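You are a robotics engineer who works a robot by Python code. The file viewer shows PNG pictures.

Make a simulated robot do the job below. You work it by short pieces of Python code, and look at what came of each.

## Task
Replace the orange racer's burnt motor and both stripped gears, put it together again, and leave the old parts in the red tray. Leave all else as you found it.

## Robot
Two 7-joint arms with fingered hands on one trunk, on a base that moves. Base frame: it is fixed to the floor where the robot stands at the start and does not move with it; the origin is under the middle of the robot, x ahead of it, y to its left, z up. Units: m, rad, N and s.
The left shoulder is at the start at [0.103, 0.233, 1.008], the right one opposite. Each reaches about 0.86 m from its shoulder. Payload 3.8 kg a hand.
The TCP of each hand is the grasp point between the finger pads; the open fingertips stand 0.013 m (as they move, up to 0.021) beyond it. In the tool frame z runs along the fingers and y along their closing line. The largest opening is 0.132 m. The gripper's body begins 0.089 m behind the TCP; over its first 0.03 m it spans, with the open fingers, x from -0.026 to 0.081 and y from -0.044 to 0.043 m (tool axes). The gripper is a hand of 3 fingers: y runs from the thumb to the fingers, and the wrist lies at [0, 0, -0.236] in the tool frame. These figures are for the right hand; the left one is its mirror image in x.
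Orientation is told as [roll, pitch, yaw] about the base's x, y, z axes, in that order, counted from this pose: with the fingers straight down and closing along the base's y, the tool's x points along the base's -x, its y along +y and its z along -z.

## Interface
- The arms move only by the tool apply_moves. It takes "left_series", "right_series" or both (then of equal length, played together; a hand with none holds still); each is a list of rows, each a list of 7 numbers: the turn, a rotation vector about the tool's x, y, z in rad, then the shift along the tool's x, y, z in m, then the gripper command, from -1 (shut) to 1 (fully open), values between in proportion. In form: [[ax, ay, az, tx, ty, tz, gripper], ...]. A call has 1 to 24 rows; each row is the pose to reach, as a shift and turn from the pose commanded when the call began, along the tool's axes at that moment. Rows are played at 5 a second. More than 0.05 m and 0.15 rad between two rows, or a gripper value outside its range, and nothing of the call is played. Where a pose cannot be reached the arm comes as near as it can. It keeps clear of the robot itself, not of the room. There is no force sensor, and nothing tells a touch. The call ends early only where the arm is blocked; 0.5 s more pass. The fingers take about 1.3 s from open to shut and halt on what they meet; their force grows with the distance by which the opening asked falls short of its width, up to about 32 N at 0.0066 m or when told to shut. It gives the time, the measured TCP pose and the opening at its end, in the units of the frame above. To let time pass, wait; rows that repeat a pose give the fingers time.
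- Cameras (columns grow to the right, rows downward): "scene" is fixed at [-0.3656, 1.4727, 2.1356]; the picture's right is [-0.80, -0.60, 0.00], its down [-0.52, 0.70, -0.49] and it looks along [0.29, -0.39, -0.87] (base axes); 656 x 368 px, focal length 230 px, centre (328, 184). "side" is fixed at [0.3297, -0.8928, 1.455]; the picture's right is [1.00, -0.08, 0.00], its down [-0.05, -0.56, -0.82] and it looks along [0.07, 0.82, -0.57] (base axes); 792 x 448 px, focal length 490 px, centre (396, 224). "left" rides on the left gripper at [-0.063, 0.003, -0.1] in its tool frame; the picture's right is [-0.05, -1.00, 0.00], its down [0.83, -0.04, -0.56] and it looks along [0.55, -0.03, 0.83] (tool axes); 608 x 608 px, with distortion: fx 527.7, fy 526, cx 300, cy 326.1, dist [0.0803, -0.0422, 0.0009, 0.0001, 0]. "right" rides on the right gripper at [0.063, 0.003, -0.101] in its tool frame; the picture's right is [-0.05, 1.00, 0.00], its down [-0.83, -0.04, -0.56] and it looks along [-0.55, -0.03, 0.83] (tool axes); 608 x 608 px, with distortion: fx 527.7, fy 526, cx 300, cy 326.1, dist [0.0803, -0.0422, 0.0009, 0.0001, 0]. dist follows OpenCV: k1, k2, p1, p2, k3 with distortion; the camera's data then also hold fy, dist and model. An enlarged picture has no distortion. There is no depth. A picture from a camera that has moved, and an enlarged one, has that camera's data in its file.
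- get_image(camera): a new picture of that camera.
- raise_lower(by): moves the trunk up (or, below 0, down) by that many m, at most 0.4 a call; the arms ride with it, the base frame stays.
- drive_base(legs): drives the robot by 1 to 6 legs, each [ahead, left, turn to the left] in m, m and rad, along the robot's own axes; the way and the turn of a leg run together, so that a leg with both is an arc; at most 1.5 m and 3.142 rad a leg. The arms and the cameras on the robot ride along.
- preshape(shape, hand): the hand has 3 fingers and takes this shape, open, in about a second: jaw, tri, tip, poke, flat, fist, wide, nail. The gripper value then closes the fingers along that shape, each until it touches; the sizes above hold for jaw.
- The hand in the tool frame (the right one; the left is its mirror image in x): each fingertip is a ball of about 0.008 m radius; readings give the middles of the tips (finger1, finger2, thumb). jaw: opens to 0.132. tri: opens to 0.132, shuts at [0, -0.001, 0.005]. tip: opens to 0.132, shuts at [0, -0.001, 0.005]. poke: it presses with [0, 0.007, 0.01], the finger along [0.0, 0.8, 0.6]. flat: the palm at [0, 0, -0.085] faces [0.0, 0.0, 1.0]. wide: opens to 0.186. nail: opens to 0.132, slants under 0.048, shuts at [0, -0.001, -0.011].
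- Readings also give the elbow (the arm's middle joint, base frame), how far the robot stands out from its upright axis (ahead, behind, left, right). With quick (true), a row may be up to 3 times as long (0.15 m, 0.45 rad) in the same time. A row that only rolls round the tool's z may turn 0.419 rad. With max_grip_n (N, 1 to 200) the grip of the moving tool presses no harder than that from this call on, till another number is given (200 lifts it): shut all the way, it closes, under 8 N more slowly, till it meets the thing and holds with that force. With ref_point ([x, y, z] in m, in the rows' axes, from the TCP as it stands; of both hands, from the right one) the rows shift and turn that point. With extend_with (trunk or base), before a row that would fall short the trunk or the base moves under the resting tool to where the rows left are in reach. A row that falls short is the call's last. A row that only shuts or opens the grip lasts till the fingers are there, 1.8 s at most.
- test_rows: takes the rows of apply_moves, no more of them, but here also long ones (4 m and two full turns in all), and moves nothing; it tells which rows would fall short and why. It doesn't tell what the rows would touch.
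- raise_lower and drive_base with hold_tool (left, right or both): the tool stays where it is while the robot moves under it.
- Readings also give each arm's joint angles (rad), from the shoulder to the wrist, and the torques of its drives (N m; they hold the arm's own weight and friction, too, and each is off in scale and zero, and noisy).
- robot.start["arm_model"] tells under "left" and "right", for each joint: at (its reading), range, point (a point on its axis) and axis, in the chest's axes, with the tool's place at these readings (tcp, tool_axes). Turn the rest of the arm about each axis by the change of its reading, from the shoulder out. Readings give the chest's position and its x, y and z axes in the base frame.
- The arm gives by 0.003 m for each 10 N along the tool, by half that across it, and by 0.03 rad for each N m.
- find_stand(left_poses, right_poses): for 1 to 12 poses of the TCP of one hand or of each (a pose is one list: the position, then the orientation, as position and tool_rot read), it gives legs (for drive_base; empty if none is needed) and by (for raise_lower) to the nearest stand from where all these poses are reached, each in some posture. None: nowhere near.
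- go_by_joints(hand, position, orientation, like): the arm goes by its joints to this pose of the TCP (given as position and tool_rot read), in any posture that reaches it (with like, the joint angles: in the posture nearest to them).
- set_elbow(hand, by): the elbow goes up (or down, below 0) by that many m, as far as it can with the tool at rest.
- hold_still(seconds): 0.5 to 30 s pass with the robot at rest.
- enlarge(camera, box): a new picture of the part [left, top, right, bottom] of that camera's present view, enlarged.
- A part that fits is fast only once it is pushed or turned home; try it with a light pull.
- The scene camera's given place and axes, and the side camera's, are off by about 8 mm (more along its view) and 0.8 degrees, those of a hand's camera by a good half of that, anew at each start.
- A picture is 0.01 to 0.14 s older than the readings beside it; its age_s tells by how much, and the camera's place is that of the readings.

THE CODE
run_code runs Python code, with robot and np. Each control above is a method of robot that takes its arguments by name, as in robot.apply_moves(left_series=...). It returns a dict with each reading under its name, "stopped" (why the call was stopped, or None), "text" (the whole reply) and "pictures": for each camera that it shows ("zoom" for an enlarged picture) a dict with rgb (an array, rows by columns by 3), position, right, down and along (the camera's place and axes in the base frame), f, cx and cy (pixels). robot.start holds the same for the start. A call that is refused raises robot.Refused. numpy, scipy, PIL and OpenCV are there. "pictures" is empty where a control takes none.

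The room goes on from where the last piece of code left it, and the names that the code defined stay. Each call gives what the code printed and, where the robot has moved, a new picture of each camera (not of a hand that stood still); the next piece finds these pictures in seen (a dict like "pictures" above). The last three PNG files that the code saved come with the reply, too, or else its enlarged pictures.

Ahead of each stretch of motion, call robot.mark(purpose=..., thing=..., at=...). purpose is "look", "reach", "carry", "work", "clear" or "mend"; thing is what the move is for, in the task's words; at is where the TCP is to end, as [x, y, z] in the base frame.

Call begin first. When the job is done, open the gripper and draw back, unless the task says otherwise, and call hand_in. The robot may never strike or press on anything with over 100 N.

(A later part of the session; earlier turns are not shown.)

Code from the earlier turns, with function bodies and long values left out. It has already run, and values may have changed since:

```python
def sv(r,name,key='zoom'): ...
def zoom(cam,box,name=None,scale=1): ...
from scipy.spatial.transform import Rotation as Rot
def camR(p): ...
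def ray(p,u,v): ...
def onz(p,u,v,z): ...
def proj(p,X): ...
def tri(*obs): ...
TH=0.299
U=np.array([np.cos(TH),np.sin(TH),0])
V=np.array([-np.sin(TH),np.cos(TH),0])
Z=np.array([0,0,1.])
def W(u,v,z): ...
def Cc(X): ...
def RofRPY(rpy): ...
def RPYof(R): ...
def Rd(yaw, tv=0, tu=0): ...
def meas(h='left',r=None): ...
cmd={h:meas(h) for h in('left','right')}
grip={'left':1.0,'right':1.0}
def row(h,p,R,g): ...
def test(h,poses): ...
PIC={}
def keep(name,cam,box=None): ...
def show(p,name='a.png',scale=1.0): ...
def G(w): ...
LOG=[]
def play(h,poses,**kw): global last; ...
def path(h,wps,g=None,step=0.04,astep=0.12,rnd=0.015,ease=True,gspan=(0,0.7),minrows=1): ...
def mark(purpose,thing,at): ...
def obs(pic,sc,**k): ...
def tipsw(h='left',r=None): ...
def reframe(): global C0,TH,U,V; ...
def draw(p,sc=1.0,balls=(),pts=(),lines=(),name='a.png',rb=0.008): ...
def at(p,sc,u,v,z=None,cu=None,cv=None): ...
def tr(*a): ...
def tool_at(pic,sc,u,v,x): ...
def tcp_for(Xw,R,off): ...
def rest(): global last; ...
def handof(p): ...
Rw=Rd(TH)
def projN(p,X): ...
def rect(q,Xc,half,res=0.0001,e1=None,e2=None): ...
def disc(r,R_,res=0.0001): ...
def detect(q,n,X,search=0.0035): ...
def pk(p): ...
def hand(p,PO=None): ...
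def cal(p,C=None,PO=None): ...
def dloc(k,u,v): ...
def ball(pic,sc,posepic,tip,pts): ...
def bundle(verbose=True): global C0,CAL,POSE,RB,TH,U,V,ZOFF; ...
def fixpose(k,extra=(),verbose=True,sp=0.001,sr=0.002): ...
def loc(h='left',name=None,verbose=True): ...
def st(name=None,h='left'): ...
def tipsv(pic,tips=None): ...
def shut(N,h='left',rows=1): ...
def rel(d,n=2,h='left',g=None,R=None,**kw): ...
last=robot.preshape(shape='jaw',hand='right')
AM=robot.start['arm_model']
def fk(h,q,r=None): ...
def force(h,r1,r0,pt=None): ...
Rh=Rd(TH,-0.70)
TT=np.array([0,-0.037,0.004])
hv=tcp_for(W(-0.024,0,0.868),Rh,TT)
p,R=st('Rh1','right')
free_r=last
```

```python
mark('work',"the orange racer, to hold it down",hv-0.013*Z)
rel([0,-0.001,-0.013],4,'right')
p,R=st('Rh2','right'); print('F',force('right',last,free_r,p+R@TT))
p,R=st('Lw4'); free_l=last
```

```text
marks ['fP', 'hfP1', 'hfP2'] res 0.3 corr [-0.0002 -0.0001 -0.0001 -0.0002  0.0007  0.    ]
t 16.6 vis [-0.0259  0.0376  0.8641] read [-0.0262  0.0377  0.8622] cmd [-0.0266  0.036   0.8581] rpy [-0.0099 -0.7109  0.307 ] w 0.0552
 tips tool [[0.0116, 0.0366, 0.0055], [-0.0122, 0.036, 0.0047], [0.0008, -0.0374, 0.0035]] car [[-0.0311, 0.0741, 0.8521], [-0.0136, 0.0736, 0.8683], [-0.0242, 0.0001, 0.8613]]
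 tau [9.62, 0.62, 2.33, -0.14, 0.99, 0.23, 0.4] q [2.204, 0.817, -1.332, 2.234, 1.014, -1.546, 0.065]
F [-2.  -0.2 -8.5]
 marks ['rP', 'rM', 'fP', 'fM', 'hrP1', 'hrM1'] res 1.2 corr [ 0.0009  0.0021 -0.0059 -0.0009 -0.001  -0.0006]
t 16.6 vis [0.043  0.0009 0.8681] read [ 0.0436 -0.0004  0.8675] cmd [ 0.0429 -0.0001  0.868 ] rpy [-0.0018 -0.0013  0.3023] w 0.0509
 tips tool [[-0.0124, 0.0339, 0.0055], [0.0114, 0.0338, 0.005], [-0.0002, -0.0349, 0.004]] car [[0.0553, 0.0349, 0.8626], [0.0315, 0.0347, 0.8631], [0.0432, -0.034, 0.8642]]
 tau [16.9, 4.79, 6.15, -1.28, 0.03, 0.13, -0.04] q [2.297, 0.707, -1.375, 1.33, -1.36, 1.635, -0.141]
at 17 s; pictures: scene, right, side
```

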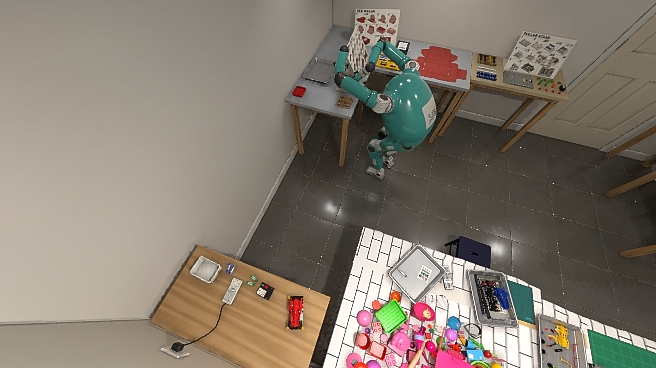

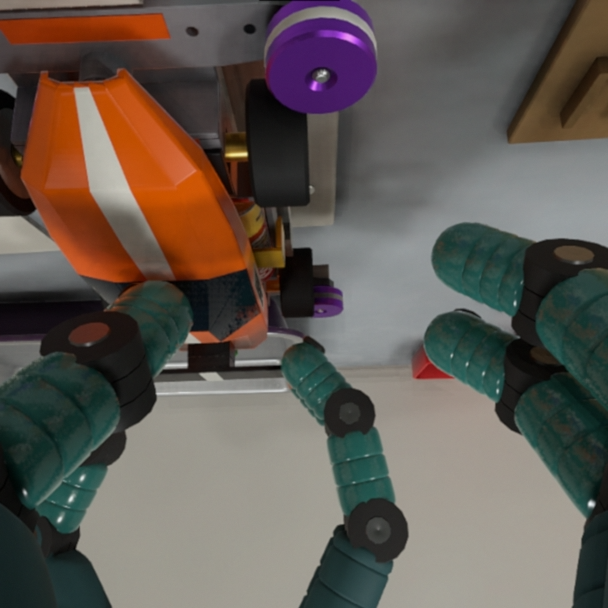

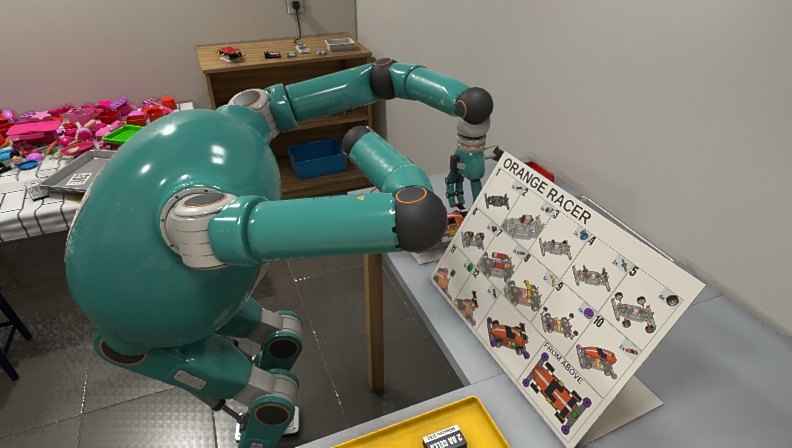

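```python
def play2(L,Rr,**kw):
    global last
    n=max(len(L),len(Rr)); L=list(L)+[L[-1]]*(n-len(L)); Rr=list(Rr)+[Rr[-1]]*(n-len(Rr))
    for i in range(0,n,24):
        a,b=L[i:i+24],Rr[i:i+24]
        r=robot.apply_moves(left_series=[row('left',*x) for x in a],right_series=[row('right',*x) for x in b],**kw)
        last=r; LOG.append({k:v for k,v in r.items() if k!='pictures'})
        for h,c in(('left',a),('right',b)): cmd[h]=(np.array(c[-1][0]),c[-1][1]); grip[h]=c[-1][2]
        if r['stopped']:
            print('STOPPED',r['stopped']); print(r['text'][:600]); cmd['left']=meas('left'); cmd['right']=meas('right'); return r
    return r
def lin(h,d,n,g=None):
    p0,Rr=cmd[h]; d=d[0]*U+d[1]*V+d[2]*Z; g0=grip[h]; g1=g0 if g is None else g
    return [(p0+d*k/n,Rr,g0+(g1-g0)*k/n) for k in range(1,n+1)]
mark('work',"the orange racer's wing",W(0.043,0,0.878))
play2(lin('left',[0,0,0.008],4),lin('right',[0,0,-0.003],1))
p,R=st('Lw5'); print('FL',force('left',last,free_l),'FR',force('right',last,free_r))
```

```text
marks ['rP', 'rM', 'fP', 'fM', 'hrP1', 'hrM1'] res 1.3 corr [-0.0006  0.0027 -0.0064  0.0005 -0.0002 -0.001 ]
t 17.7 vis [0.0427 0.0014 0.8763] read [ 0.0438 -0.0004  0.8749] cmd [ 0.0429 -0.0001  0.876 ] rpy [-0.0028 -0.002   0.3012] w 0.0507
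 tips tool [[-0.0124, 0.0339, 0.0055], [0.0114, 0.0338, 0.005], [-0.0002, -0.0349, 0.004]] car [[0.0551, 0.0353, 0.8707], [0.0313, 0.0352, 0.8712], [0.043, -0.0335, 0.8724]]
 tau [17.9, 5.27, 5.88, -1.02, -0.03, 0.01, 0.0] q [2.307, 0.707, -1.37, 1.321, -1.353, 1.649, -0.147]
FL [ 0.3 -0.4  0.6] FR [ -1.1   0.7 -13.5]
at 18 s; pictures: scene, left, side
```

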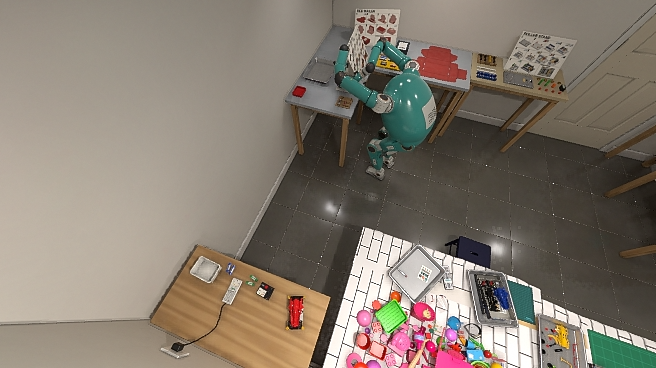

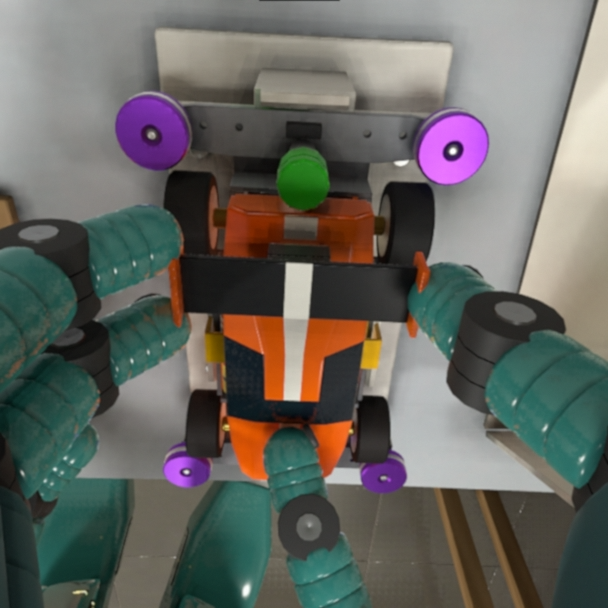

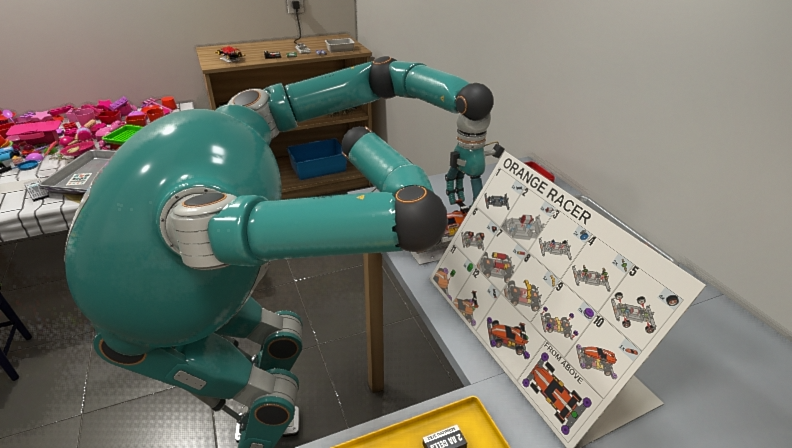

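```python
p,R=loc('right','Rw5')
show(keep('Rw5a','right',[140,260,360,440]),'a.png',1.5)
show(keep('Rw5b','right',[470,0,608,170]),'b.png',1.2)
show(keep('Lw5a','left',[150,170,450,350]),'c.png',1.6)
keep('Lw5z','left',[90,20,510,440]); keep('Lw4z','left',[150,220,450,360]);
```

```text
marks ['fP', 'hfP1', 'hfP2'] res 0.4 corr [ 0.0002  0.0001 -0.0002  0.0001 -0.0003 -0.0004]
at 18 s; pictures: a.png, b.png, c.png
```

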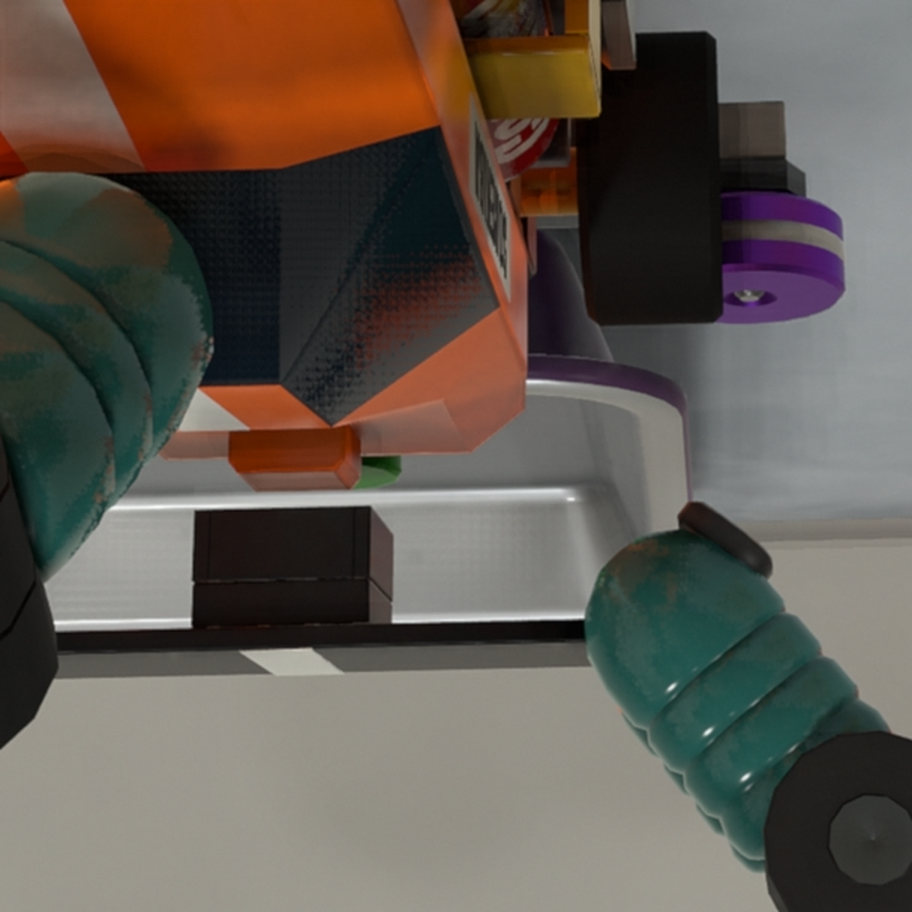

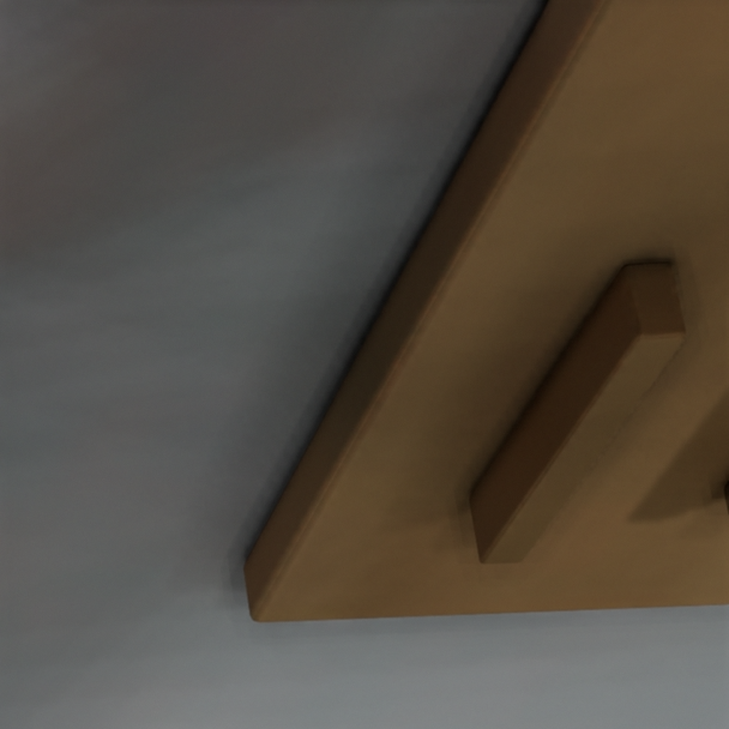

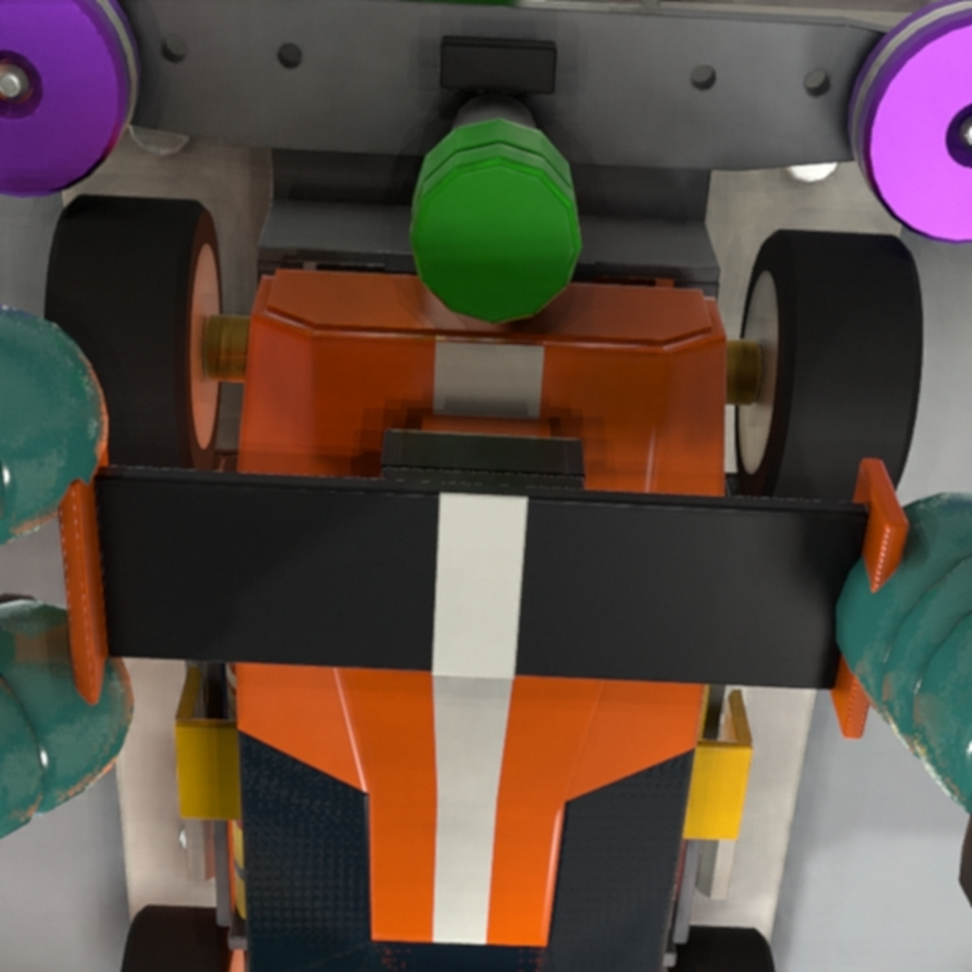

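```python
a,e=tr(('Rw5b',1.2,481,561),('prk',1,485,53)); print('rib rear top',a,e)
b,e=tr(('Rw5b',1.2,638,335),('prk',1,501,157)); print('rib front top',b,e)
c=at('Rw5b',1.2,625,265,cu=b[0]); print('rib bottom',c)
d=at('Rw5b',1.2,255,620,z=c[2]); print('board corner',d, 'bottom',at('Rw5b',1.2,245,563,cu=d[0]))
print('pylon rear bottom M/P',at('Lw5a',1.6,582,438,cv=-0.0065),at('Lw5a',1.6,384,429,cv=0.0085))
print('pylon P rear bottom',tr(('Lw5a',1.6,384,429),('Rw5a',1.5,392,533)))
for cu in(0.037,0.038): print('pylon front',at('Rw5a',1.5,195,509,cu=cu),at('Rw5a',1.5,370,507,cu=cu))
for cu in(0.0395,): print('peg',at('Rw5a',1.5,229,431,cu=cu),at('Rw5a',1.5,338,428,cu=cu),at('Rw5a',1.5,254,490,cu=0.046))
print('stripe',at('Lw5a',1.6,440,492,z=0.872),at('Lw5a',1.6,528,495,z=0.872),at('Lw5a',1.6,433,675,z=0.872),at('Lw5a',1.6,515,678,z=0.872))
print(tr(('Lw5a',1.6,440,492),('Rw5a',1.5,343,673)),tr(('Lw5a',1.6,433,675),('Rw5a',1.5,311,649)))
```

```text
rib rear top [0.0113 0.119  0.7919] [0.0007, 0.0007]
rib front top [-0.0124  0.119   0.7918] [0.0008, 0.0008]
rib bottom [-0.0124  0.1181  0.7868]
board corner [0.0261 0.1072 0.7868] bottom [0.0261 0.107  0.7815]
pylon rear bottom M/P [ 0.0522 -0.0065  0.8658] [0.0411 0.0085 0.8421]
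pylon P rear bottom (array([0.0493, 0.0073, 0.8597]), [0.0005, 0.0005])
pylon front [ 0.037  -0.0078  0.8597] [0.037  0.0069 0.8598]
pylon front [ 0.038  -0.008   0.8594] [0.038  0.0067 0.8596]
peg [ 0.0395 -0.0058  0.8524] [0.0395 0.0036 0.8524] [ 0.046  -0.0049  0.8562]
stripe [0.0506 0.0034 0.872 ] [ 0.0507 -0.0026  0.872 ] [0.0356 0.0034 0.872 ] [ 0.0356 -0.0026  0.872 ]
(array([0.0504, 0.003 , 0.8719]), [0.0005, 0.0005]) (array([0.0353, 0.003 , 0.8718]), [0.0004, 0.0004])
at 18 s; pictures: none, as the robot has not moved
```

```python
ZT=0.781
SEAT={'wing':dict(pose=hand('Lw4'),pic='Lw4',free='Lw5')}
PARK={'wing':W(0.07,0.245,0.7975)}
mark('carry',"the orange racer's wing",PARK['wing'])
P=PARK['wing']
ps_=path('left',[(W(0.046,0.005,0.897),Rw),(W(0.065,0.13,0.89),Rw),(P+0.05*Z,Rw),(P+0.005*Z,Rw)],rnd=0.02)
ps_+=[(P+0.002*Z,Rw,-1),(P,Rw,-1)]
play('left',ps_)
p,R=st('Lw6')
show(keep('Lw6a','left',[150,170,450,400]),'a.png',1.3)
```

```text
no landmarks
t 20.6 vis [0.0701 0.2458 0.7984] read [0.0701 0.2459 0.7986] cmd [0.07   0.245  0.7975] rpy [ 0.0016 -0.0017  0.3024] w 0.0507
 tips tool [[-0.0124, 0.0339, 0.0055], [0.0114, 0.0325, 0.0053], [-0.0002, -0.0349, 0.004]] car [[0.0824, 0.2797, 0.793], [0.0586, 0.2783, 0.7931], [0.0704, 0.2109, 0.7943]]
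 tau [12.29, 4.19, 6.03, -0.91, -0.02, 0.02, -0.04] q [2.056, 1.393, -1.41, 1.848, -1.417, 1.48, -0.353]
at 21 s; pictures: scene, left, side, a.png
```

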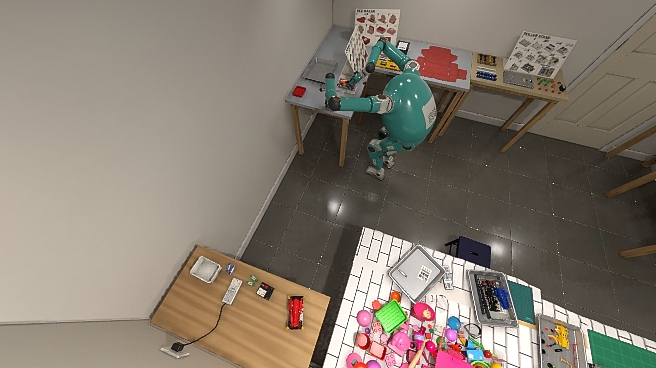

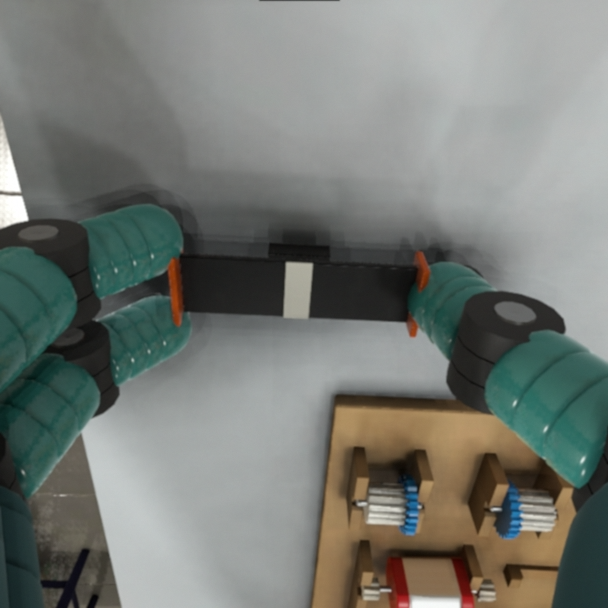

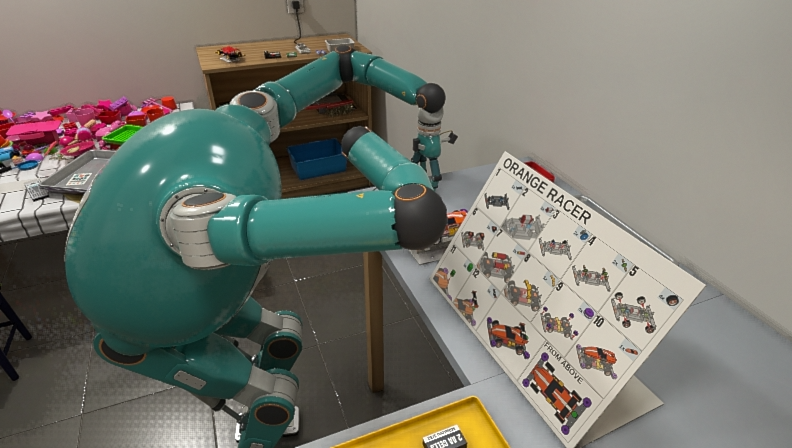

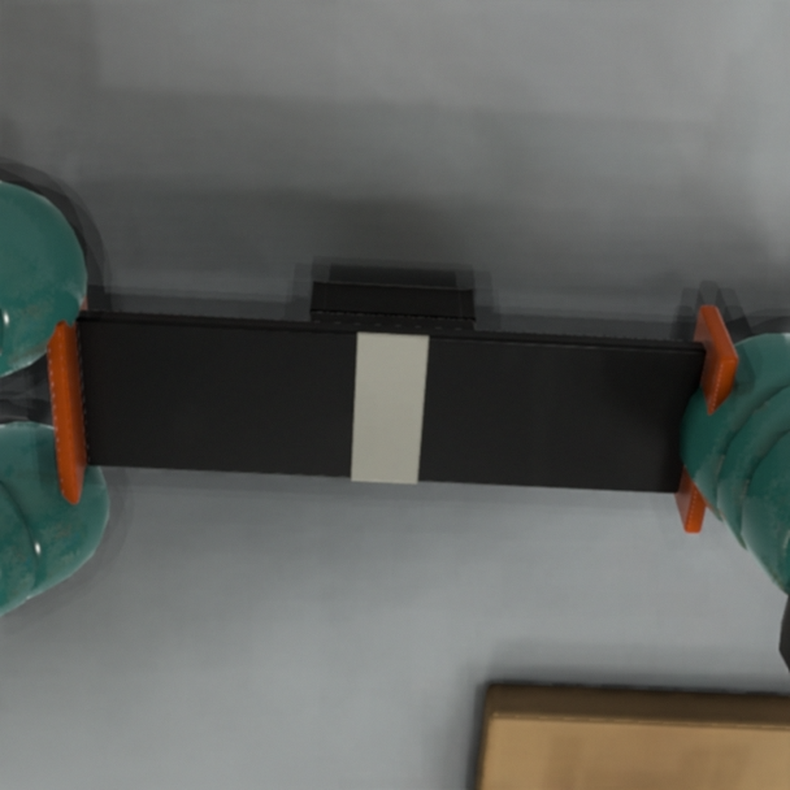

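```python
keep('Lw6r','left',[300,380,608,608])
mark('clear',"the orange racer's wing",P+0.04*Z)
ps_=[(P,Rw,G(0.052)),(P,Rw,G(0.057)),(P,Rw,G(0.064)),(P+0.003*Z,Rw,G(0.068)),(P+0.012*Z,Rw,G(0.068)),(P+0.03*Z,Rw,G(0.068))]
play('left',ps_)
p,R=st('Lw7'); show(PIC['Lw7'],'a.png'); keep('Lw7r','left',[250,300,608,608]); keep('Lw7w','left',[150,130,450,330])
Rk=Rd(TH-0.40); KO=np.array([0.006,-0.001,0.0045])
hk=tcp_for(W(0.0625,0,0.866),Rk,KO)
mark('reach',"the orange racer's body lock",hk-0.018*Z)
play('left',path('left',[(W(0.072,0.21,0.87),Rw),(W(0.07,0.06,0.885),Rk),(hk+0.012*Z,Rk),(hk,Rk)],g=G(0.018),gspan=(0.1,0.6),rnd=0.02))
p,R=st('Lk1')
draw(keep('Lk1z','left',[170,170,430,430]),1.4,balls=tipsv('Lk1'),name='b.png')
```

```text
no landmarks
t 23.4 vis [0.0709 0.2458 0.827 ] read [0.0714 0.2452 0.828 ] cmd [0.07   0.245  0.8275] rpy [ 0.0034 -0.003   0.3039] w 0.068
 tips tool [[-0.0116, 0.0413, 0.0045], [0.0128, 0.0414, 0.0045], [0.0002, -0.0432, 0.0055]] car [[0.0824, 0.2871, 0.8227], [0.058, 0.2871, 0.8226], [0.0709, 0.2026, 0.8213]]
 tau [12.24, 3.49, 5.92, -0.88, -0.14, 0.03, -0.08] q [2.096, 1.398, -1.379, 1.831, -1.379, 1.545, -0.361]
 marks ['rM', 'fP', 'fM', 'hrM1'] res 1.0 corr [-0.0001  0.0028 -0.0056 -0.0009 -0.0007 -0.0007]
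t 25.7 vis [ 0.0688 -0.0006  0.8708] read [ 0.0682 -0.0012  0.8708] cmd [ 0.0684 -0.0014  0.8705] rpy [-0.0002  0.0014 -0.0943] w 0.0183
 tips tool [[-0.012, 0.0157, 0.0048], [0.0112, 0.0154, 0.0051], [0.0014, -0.0168, 0.0026]] car [[0.0859, 0.0093, 0.8659], [0.0644, 0.0179, 0.8657], [0.0611, -0.0155, 0.8682]]
 tau [17.21, 5.25, 5.08, -0.68, -0.08, -0.06, 0.03] q [2.276, 0.667, -1.347, 1.196, -1.395, 1.669, -0.634]
at 26 s; pictures: scene, left, side, a.png, b.png
```

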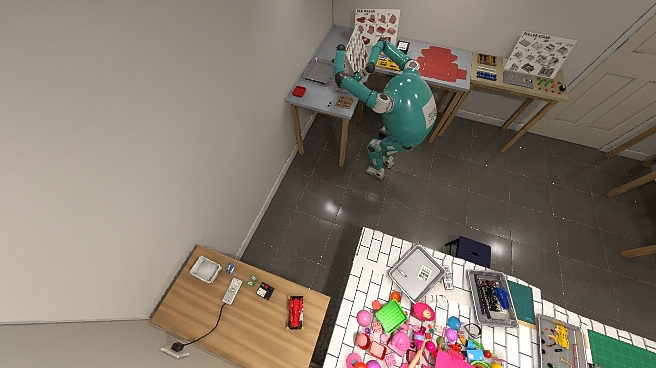

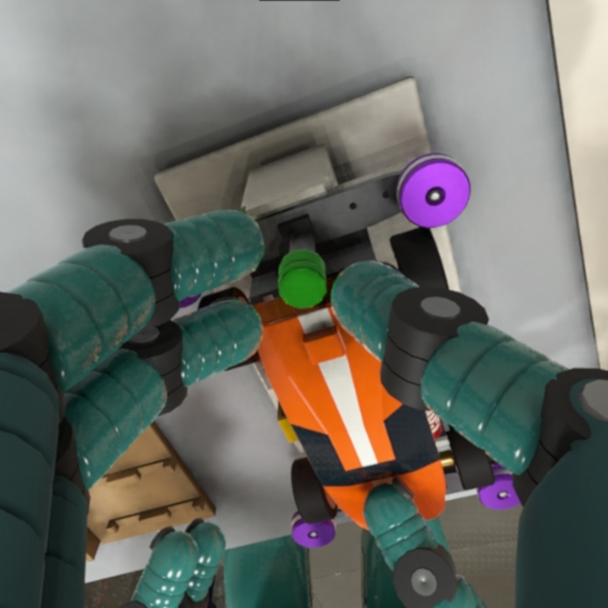

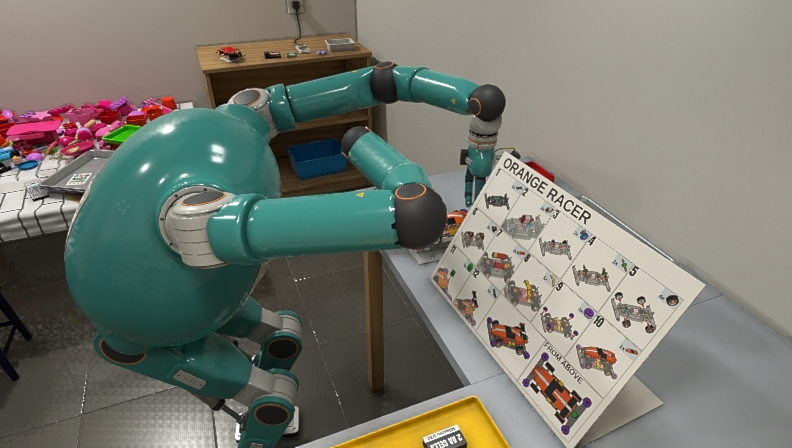

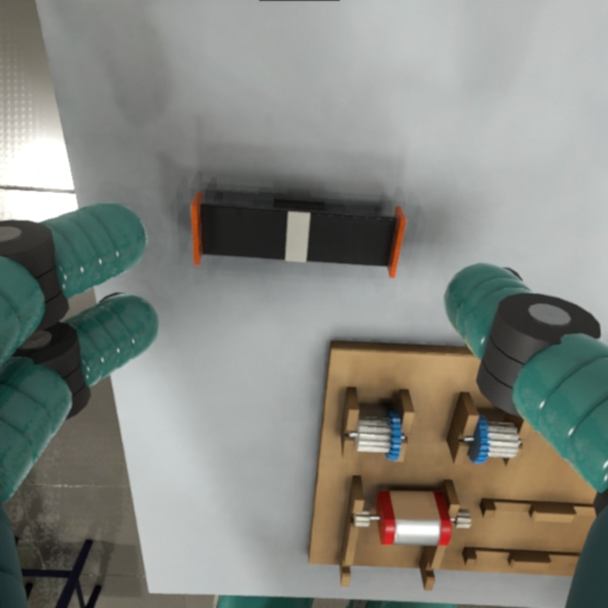

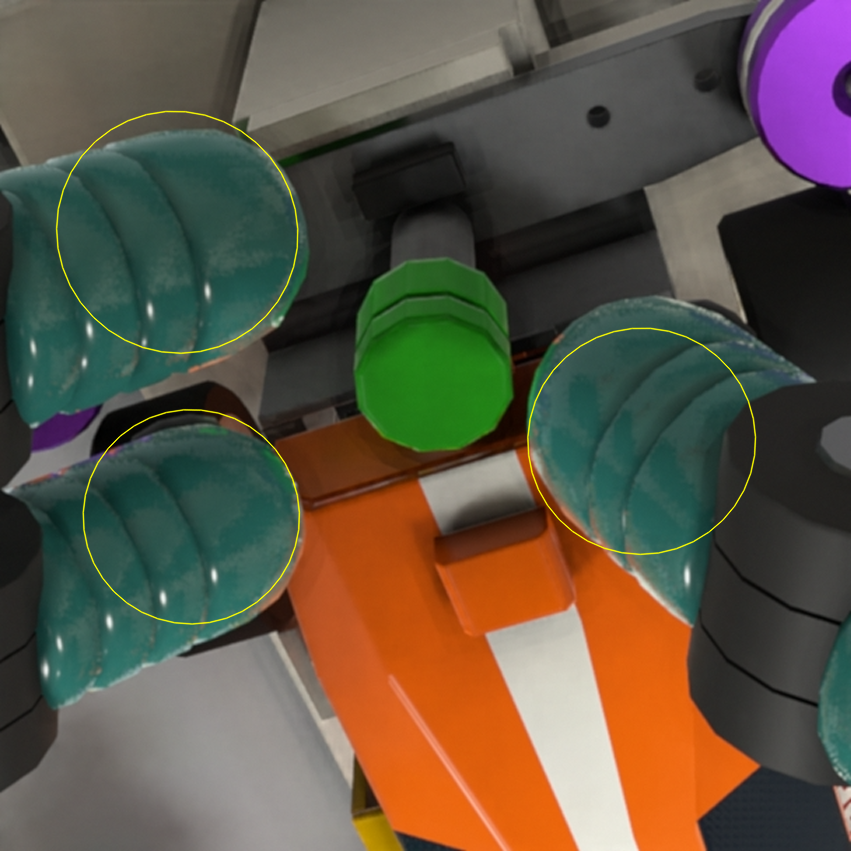

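```python
print('lock',tr(('Lk1z',1.4,434,383),('L2k',1.6,478,525),('Lw5a',1.6,496,242)), tr(('L2k',1.6,490,402),('R2k',1.3,350,497)))
print(at('Lk1z',1.4,434,383,z=0.8515),at('Lw5a',1.6,496,242,z=0.8515),at('L2k',1.6,478,525,z=0.8515))
def goto_vis(target,cur,h='left'):
    """commanded position that brings the seen position cur to target"""
    return cmd[h][0]+(np.array(target)-np.array(cur))
p,R=hand('Lk1'); mid=p+R@np.array([0.006,-0.0006,0.0043]); print(Cc(mid))
t=goto_vis(W(0.0622,0,0.848),mid)
play('left',path('left',[(t+0.008*Z,Rk),(t,Rk)],step=0.008,rnd=0.003))
p,R=st('Lk2'); free_l=last; print('mid',Cc(p+R@np.array([0.006,-0.0006,0.0043])))
draw(keep('Lk2z','left',[170,170,430,430]),1.4,name='b.png')
```

```text
lock (array([ 0.0609, -0.    ,  0.8507]), [0.0001, 0.0001, 0.0001]) (array([ 0.0671, -0.0011,  0.8514]), [0.0003, 0.0003])
[ 0.0613 -0.0002  0.8515] [0.0612 0.     0.8515] [0.0613 0.     0.8515]
[0.063  0.0012 0.8665]
 marks ['rM', 'fP', 'hrM1'] res 0.6 corr [-0.0013  0.0014 -0.0025  0.0003 -0.     -0.0009]
t 26.8 vis [ 0.0684 -0.0017  0.8522] read [ 0.0675 -0.003   0.8521] cmd [ 0.0676 -0.0026  0.852 ] rpy [-0.0003  0.0021 -0.0936] w 0.0181
 tips tool [[-0.012, 0.0168, 0.0045], [0.0112, 0.0154, 0.0051], [-0.0003, -0.0189, 0.0036]] car [[0.0859, 0.0092, 0.8477], [0.064, 0.0168, 0.8472], [0.0614, -0.0193, 0.8486]]
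 tau [17.28, 4.3, 5.26, -0.91, 0.1, 0.13, -0.13] q [2.262, 0.667, -1.381, 1.211, -1.393, 1.627, -0.625]
mid [0.0626 0.     0.848 ]
at 27 s; pictures: scene, left, side, b.png
```

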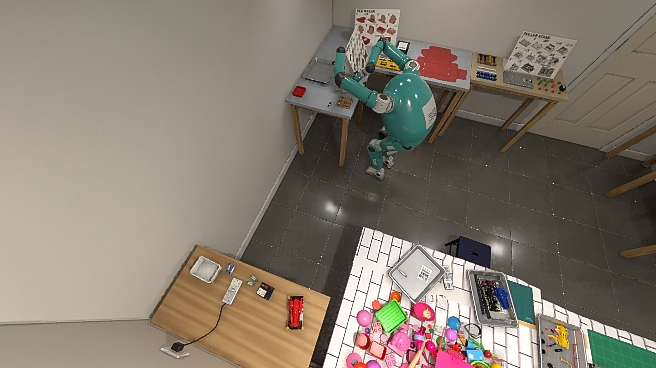

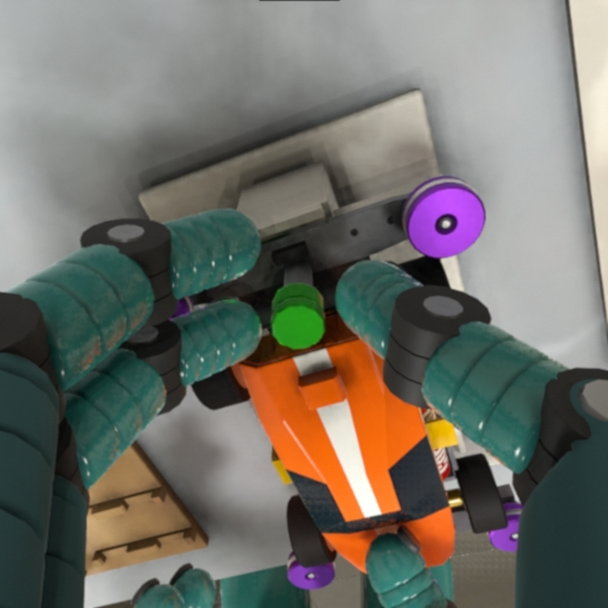

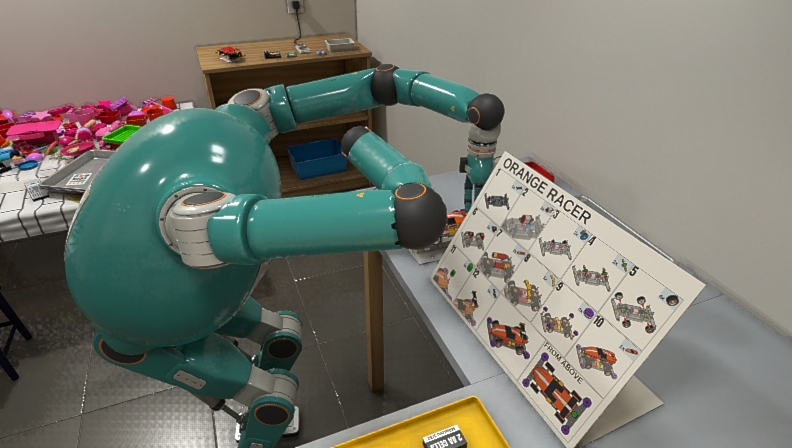

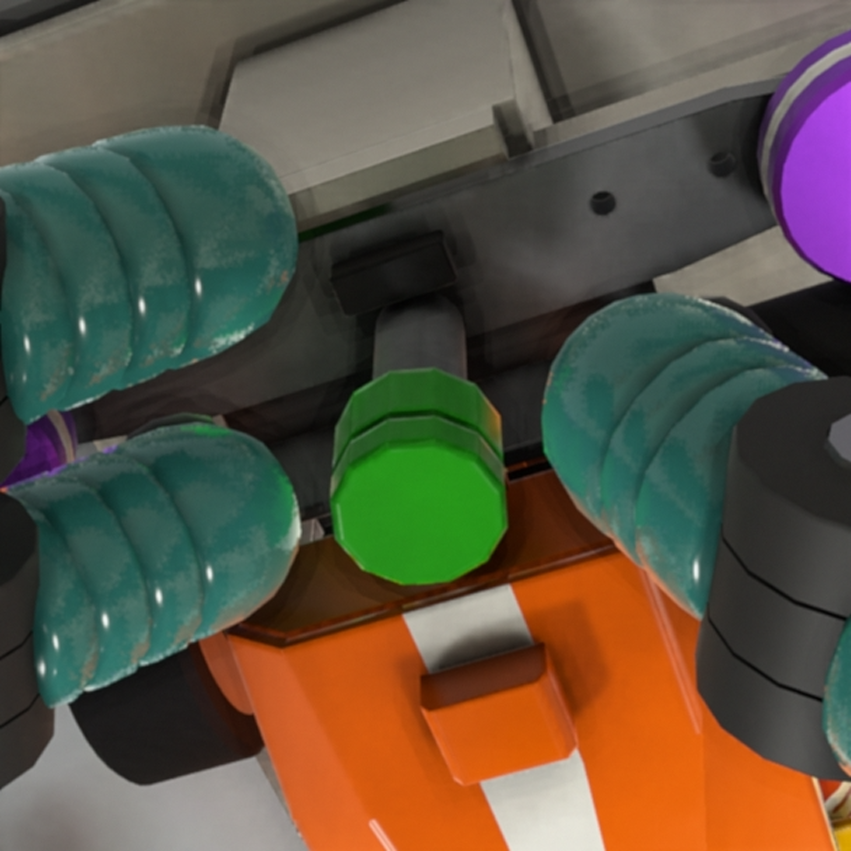

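```python
t=cmd['left'][0]-0.0009*U
play('left',[(t,Rk,grip['left']),(t,Rk,-1.0)],max_grip_n=10)
p,R=st('Lk3'); print('mid',Cc(p+R@np.array([0.006,-0.0006,0.0043])),'FL',force('left',last,free_l),'FR',force('right',last,free_r))
draw(keep('Lk3z','left',[170,170,430,430]),1.4,name='b.png')
```

```text
marks ['rM', 'fP', 'hrM1'] res 0.5 corr [-0.0006 -0.0001 -0.0002 -0.0002 -0.0009 -0.002 ]
t 28.1 vis [ 0.0672 -0.0029  0.8517] read [ 0.0666 -0.0022  0.8508] cmd [ 0.0667 -0.0026  0.852 ] rpy [-0.0021  0.0009 -0.0995] w 0.005
 tips tool [[-0.0118, 0.0048, 0.004], [0.0129, 0.0131, 0.0057], [-0.0003, -0.0094, 0.0039]] car [[0.0799, -0.0031, 0.8477], [0.0604, 0.0141, 0.846], [0.0638, -0.0117, 0.8478]]
 tau [17.46, 5.17, 5.34, -0.52, 0.07, 0.48, -0.02] q [2.26, 0.667, -1.381, 1.218, -1.393, 1.625, -0.62]
mid [ 0.0614 -0.0012  0.8474] FL [-0.3  1.5  1. ] FR [ -1.1   0.2 -12.9]
at 28 s; pictures: scene, left, side, b.png
```

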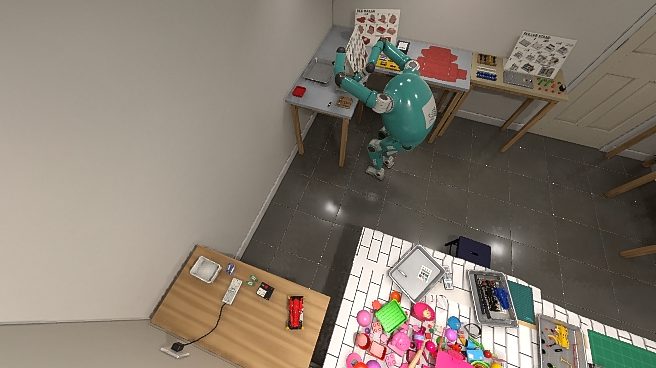

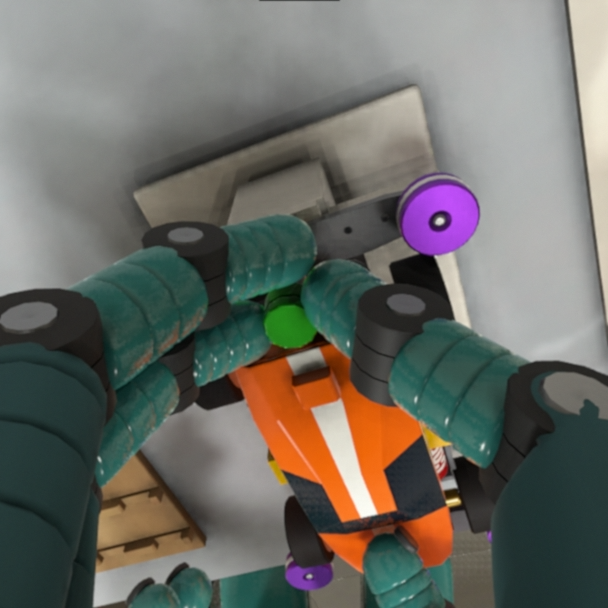

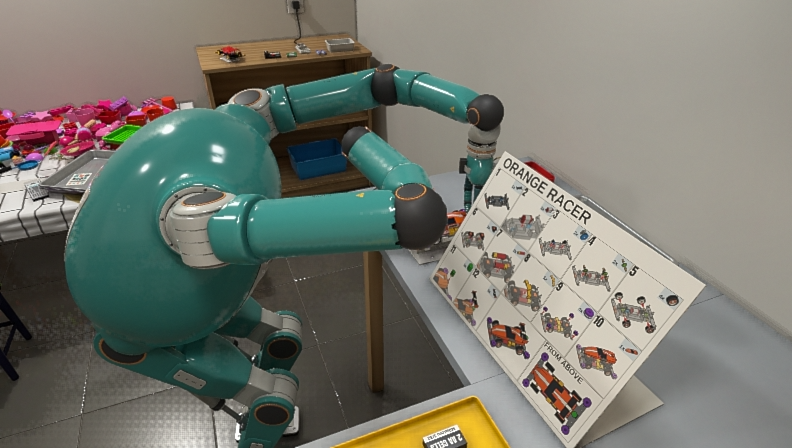

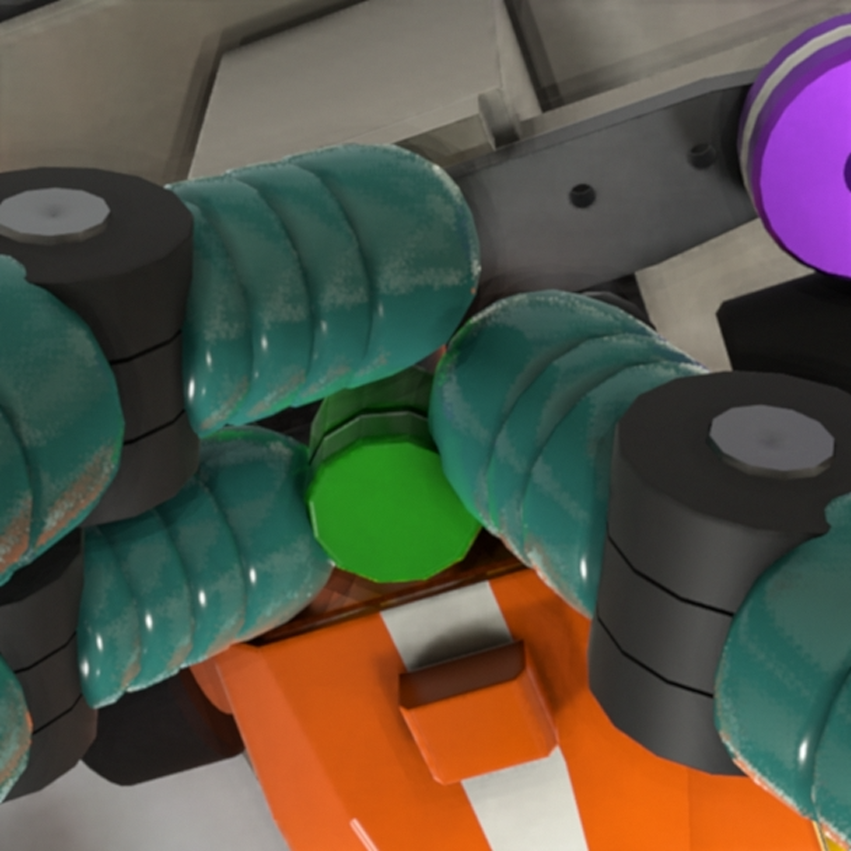

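```python
SEAT['lock']=dict(pose=hand('Lk3'),pic='Lk3')
mark('work',"the orange racer's body lock",cmd['left'][0]+0.014*Z)
rel([0,0,0.014],6)
p,R=st('Lk4'); print('FL',force('left',last,free_l),'FR',force('right',last,free_r))
draw(keep('Lk4z','left',[170,170,430,430]),1.4,name='b.png')
loc('right','Rk4'); show(keep('Rk4a','right',[140,260,360,440]),'c.png',1.3)
```

```text
marks ['rM', 'fP', 'hrM1'] res 0.5 corr [ 0.0005 -0.0009  0.0013 -0.     -0.0001 -0.0002]
t 29.9 vis [ 0.0678 -0.0023  0.866 ] read [ 0.0674 -0.002   0.8663] cmd [ 0.0667 -0.0026  0.866 ] rpy [-0.0017  0.0005 -0.0991] w 0.0047
 tips tool [[-0.0118, 0.0048, 0.004], [0.0129, 0.0131, 0.0057], [0.0004, -0.0088, 0.0041]] car [[0.0805, -0.0024, 0.862], [0.061, 0.0148, 0.8603], [0.064, -0.0102, 0.862]]
 tau [18.3, 4.56, 5.08, -0.7, -0.03, 0.12, -0.1] q [2.281, 0.668, -1.372, 1.201, -1.382, 1.649, -0.628]
FL [0.5 0.1 0.8] FR [ -0.8   0.3 -13.6]
 marks ['fP', 'hfP1', 'hfP2'] res 0.1 corr [ 0.0001  0.0001  0.0001  0.0005 -0.0002 -0.0002]
at 30 s; pictures: scene, left, side, b.png, c.png
```

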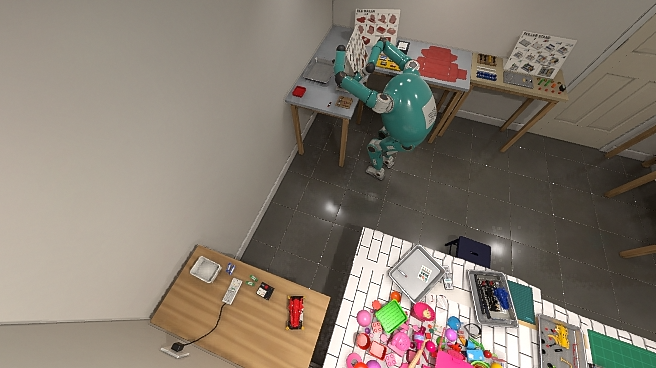

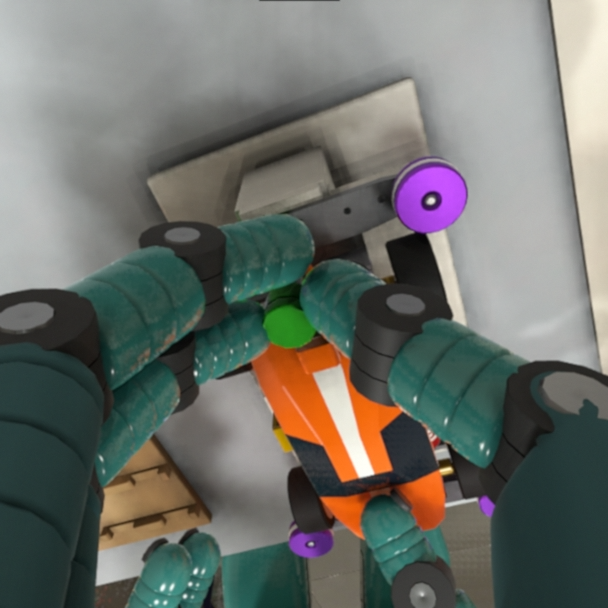

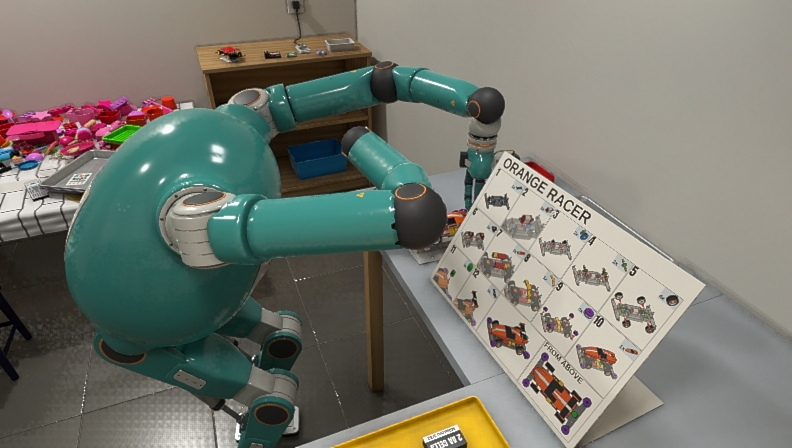

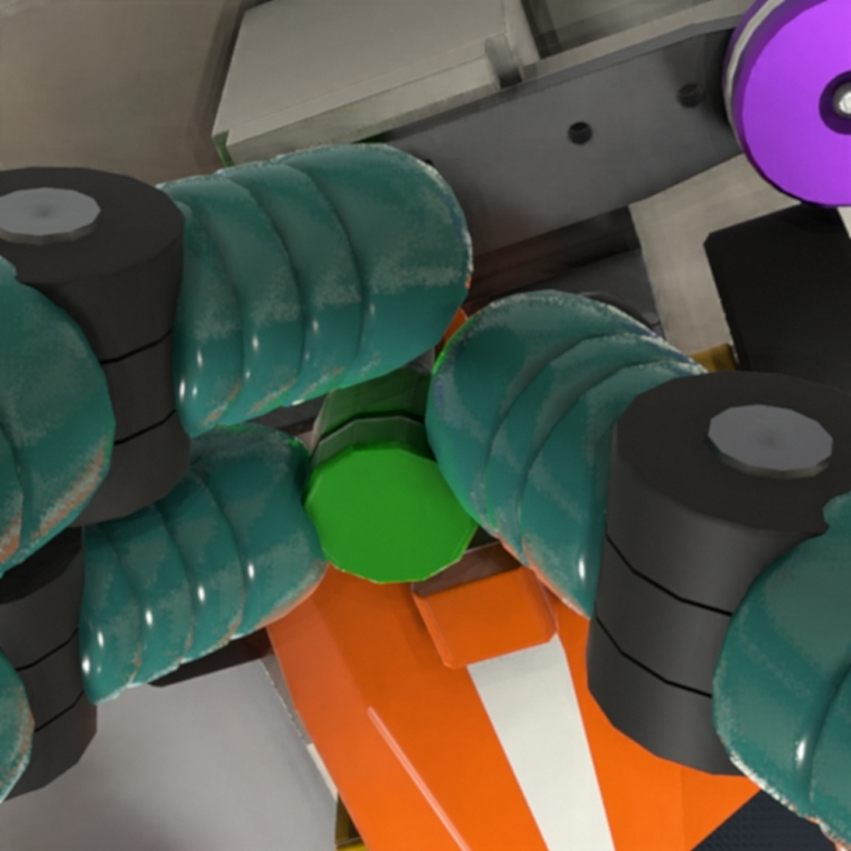

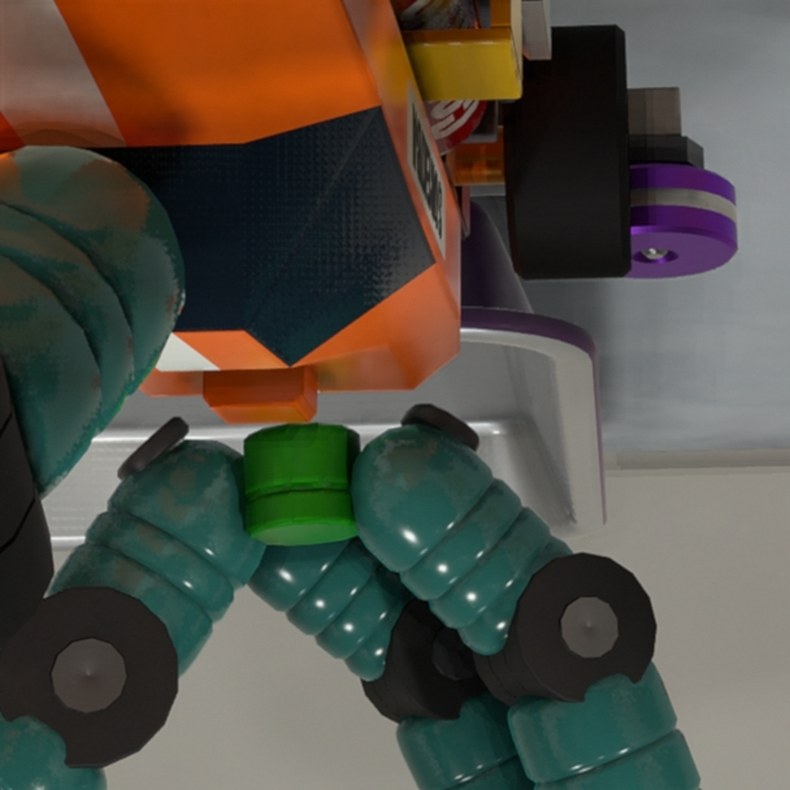

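```python
PARK['lock']=W(0.072,0.15,0.7948); P=PARK['lock']
def Rz(a): return Rot.from_rotvec([0,0,a]).as_matrix()
Rh2=Rh@Rz(0.162); TT=np.array([0,-0.0374,0.0038])
h2=tcp_for(W(-0.067,-0.0372,0.852),Rh2,TT)
L=path('left',[(W(0.068,0.004,0.882),Rk),(W(0.072,0.08,0.875),Rk),(P+0.045*Z,Rk),(P+0.005*Z,Rk)],rnd=0.02,minrows=10)+[(P+0.002*Z,Rk,-1),(P,Rk,-1)]
Rr=path('right',[(cmd['right'][0]+0.021*Z,Rh),(h2+0.018*Z,Rh2),(h2,Rh2)],rnd=0.008,minrows=10)
mark('carry',"the orange racer's body lock",P)
play2(L,Rr)
p,R=st('Lk5'); p,R=st('Rh3','right'); free_r=last
show(keep('Lk5z','left',[170,170,430,430]),'a.png',1.2)
```

```text
no landmarks
t 32.9 vis [0.0728 0.1506 0.7947] read [0.0725 0.1494 0.7949] cmd [0.072  0.15   0.7948] rpy [-0.0024  0.0012 -0.0989] w 0.0047
 tips tool [[-0.0118, 0.0048, 0.004], [0.0129, 0.0131, 0.0057], [0.0004, -0.0088, 0.0041]] car [[0.0856, 0.1505, 0.7907], [0.066, 0.1677, 0.789], [0.069, 0.1427, 0.7906]]
 tau [14.87, 4.87, 6.34, -0.49, 0.01, 0.03, -0.02] q [2.087, 1.115, -1.395, 1.688, -1.442, 1.508, -0.635]
 marks ['fP', 'fM', 'hfP1', 'hfM1', 'hfP2', 'hfM2'] res 0.9 corr [0.     0.0005 0.0003 0.0009 0.0001 0.0003]
t 32.9 vis [-0.064   0.0009  0.8598] read [-0.0647 -0.      0.8594] cmd [-0.0648 -0.0003  0.8588] rpy [ 0.1394 -0.693   0.0873] w 0.0558
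 tips tool [[0.0116, 0.0366, 0.0055], [-0.0122, 0.036, 0.0047], [0.0008, -0.0374, 0.0035]] car [[-0.0647, 0.0389, 0.8521], [-0.0474, 0.0345, 0.8678], [-0.0669, -0.0358, 0.8526]]
 tau [13.35, 2.21, 5.27, -0.96, -0.6, -0.11, 0.05] q [2.142, 0.953, -1.288, 2.417, 1.012, -1.574, 0.253]
at 33 s; pictures: scene, right, left, side, a.png
```

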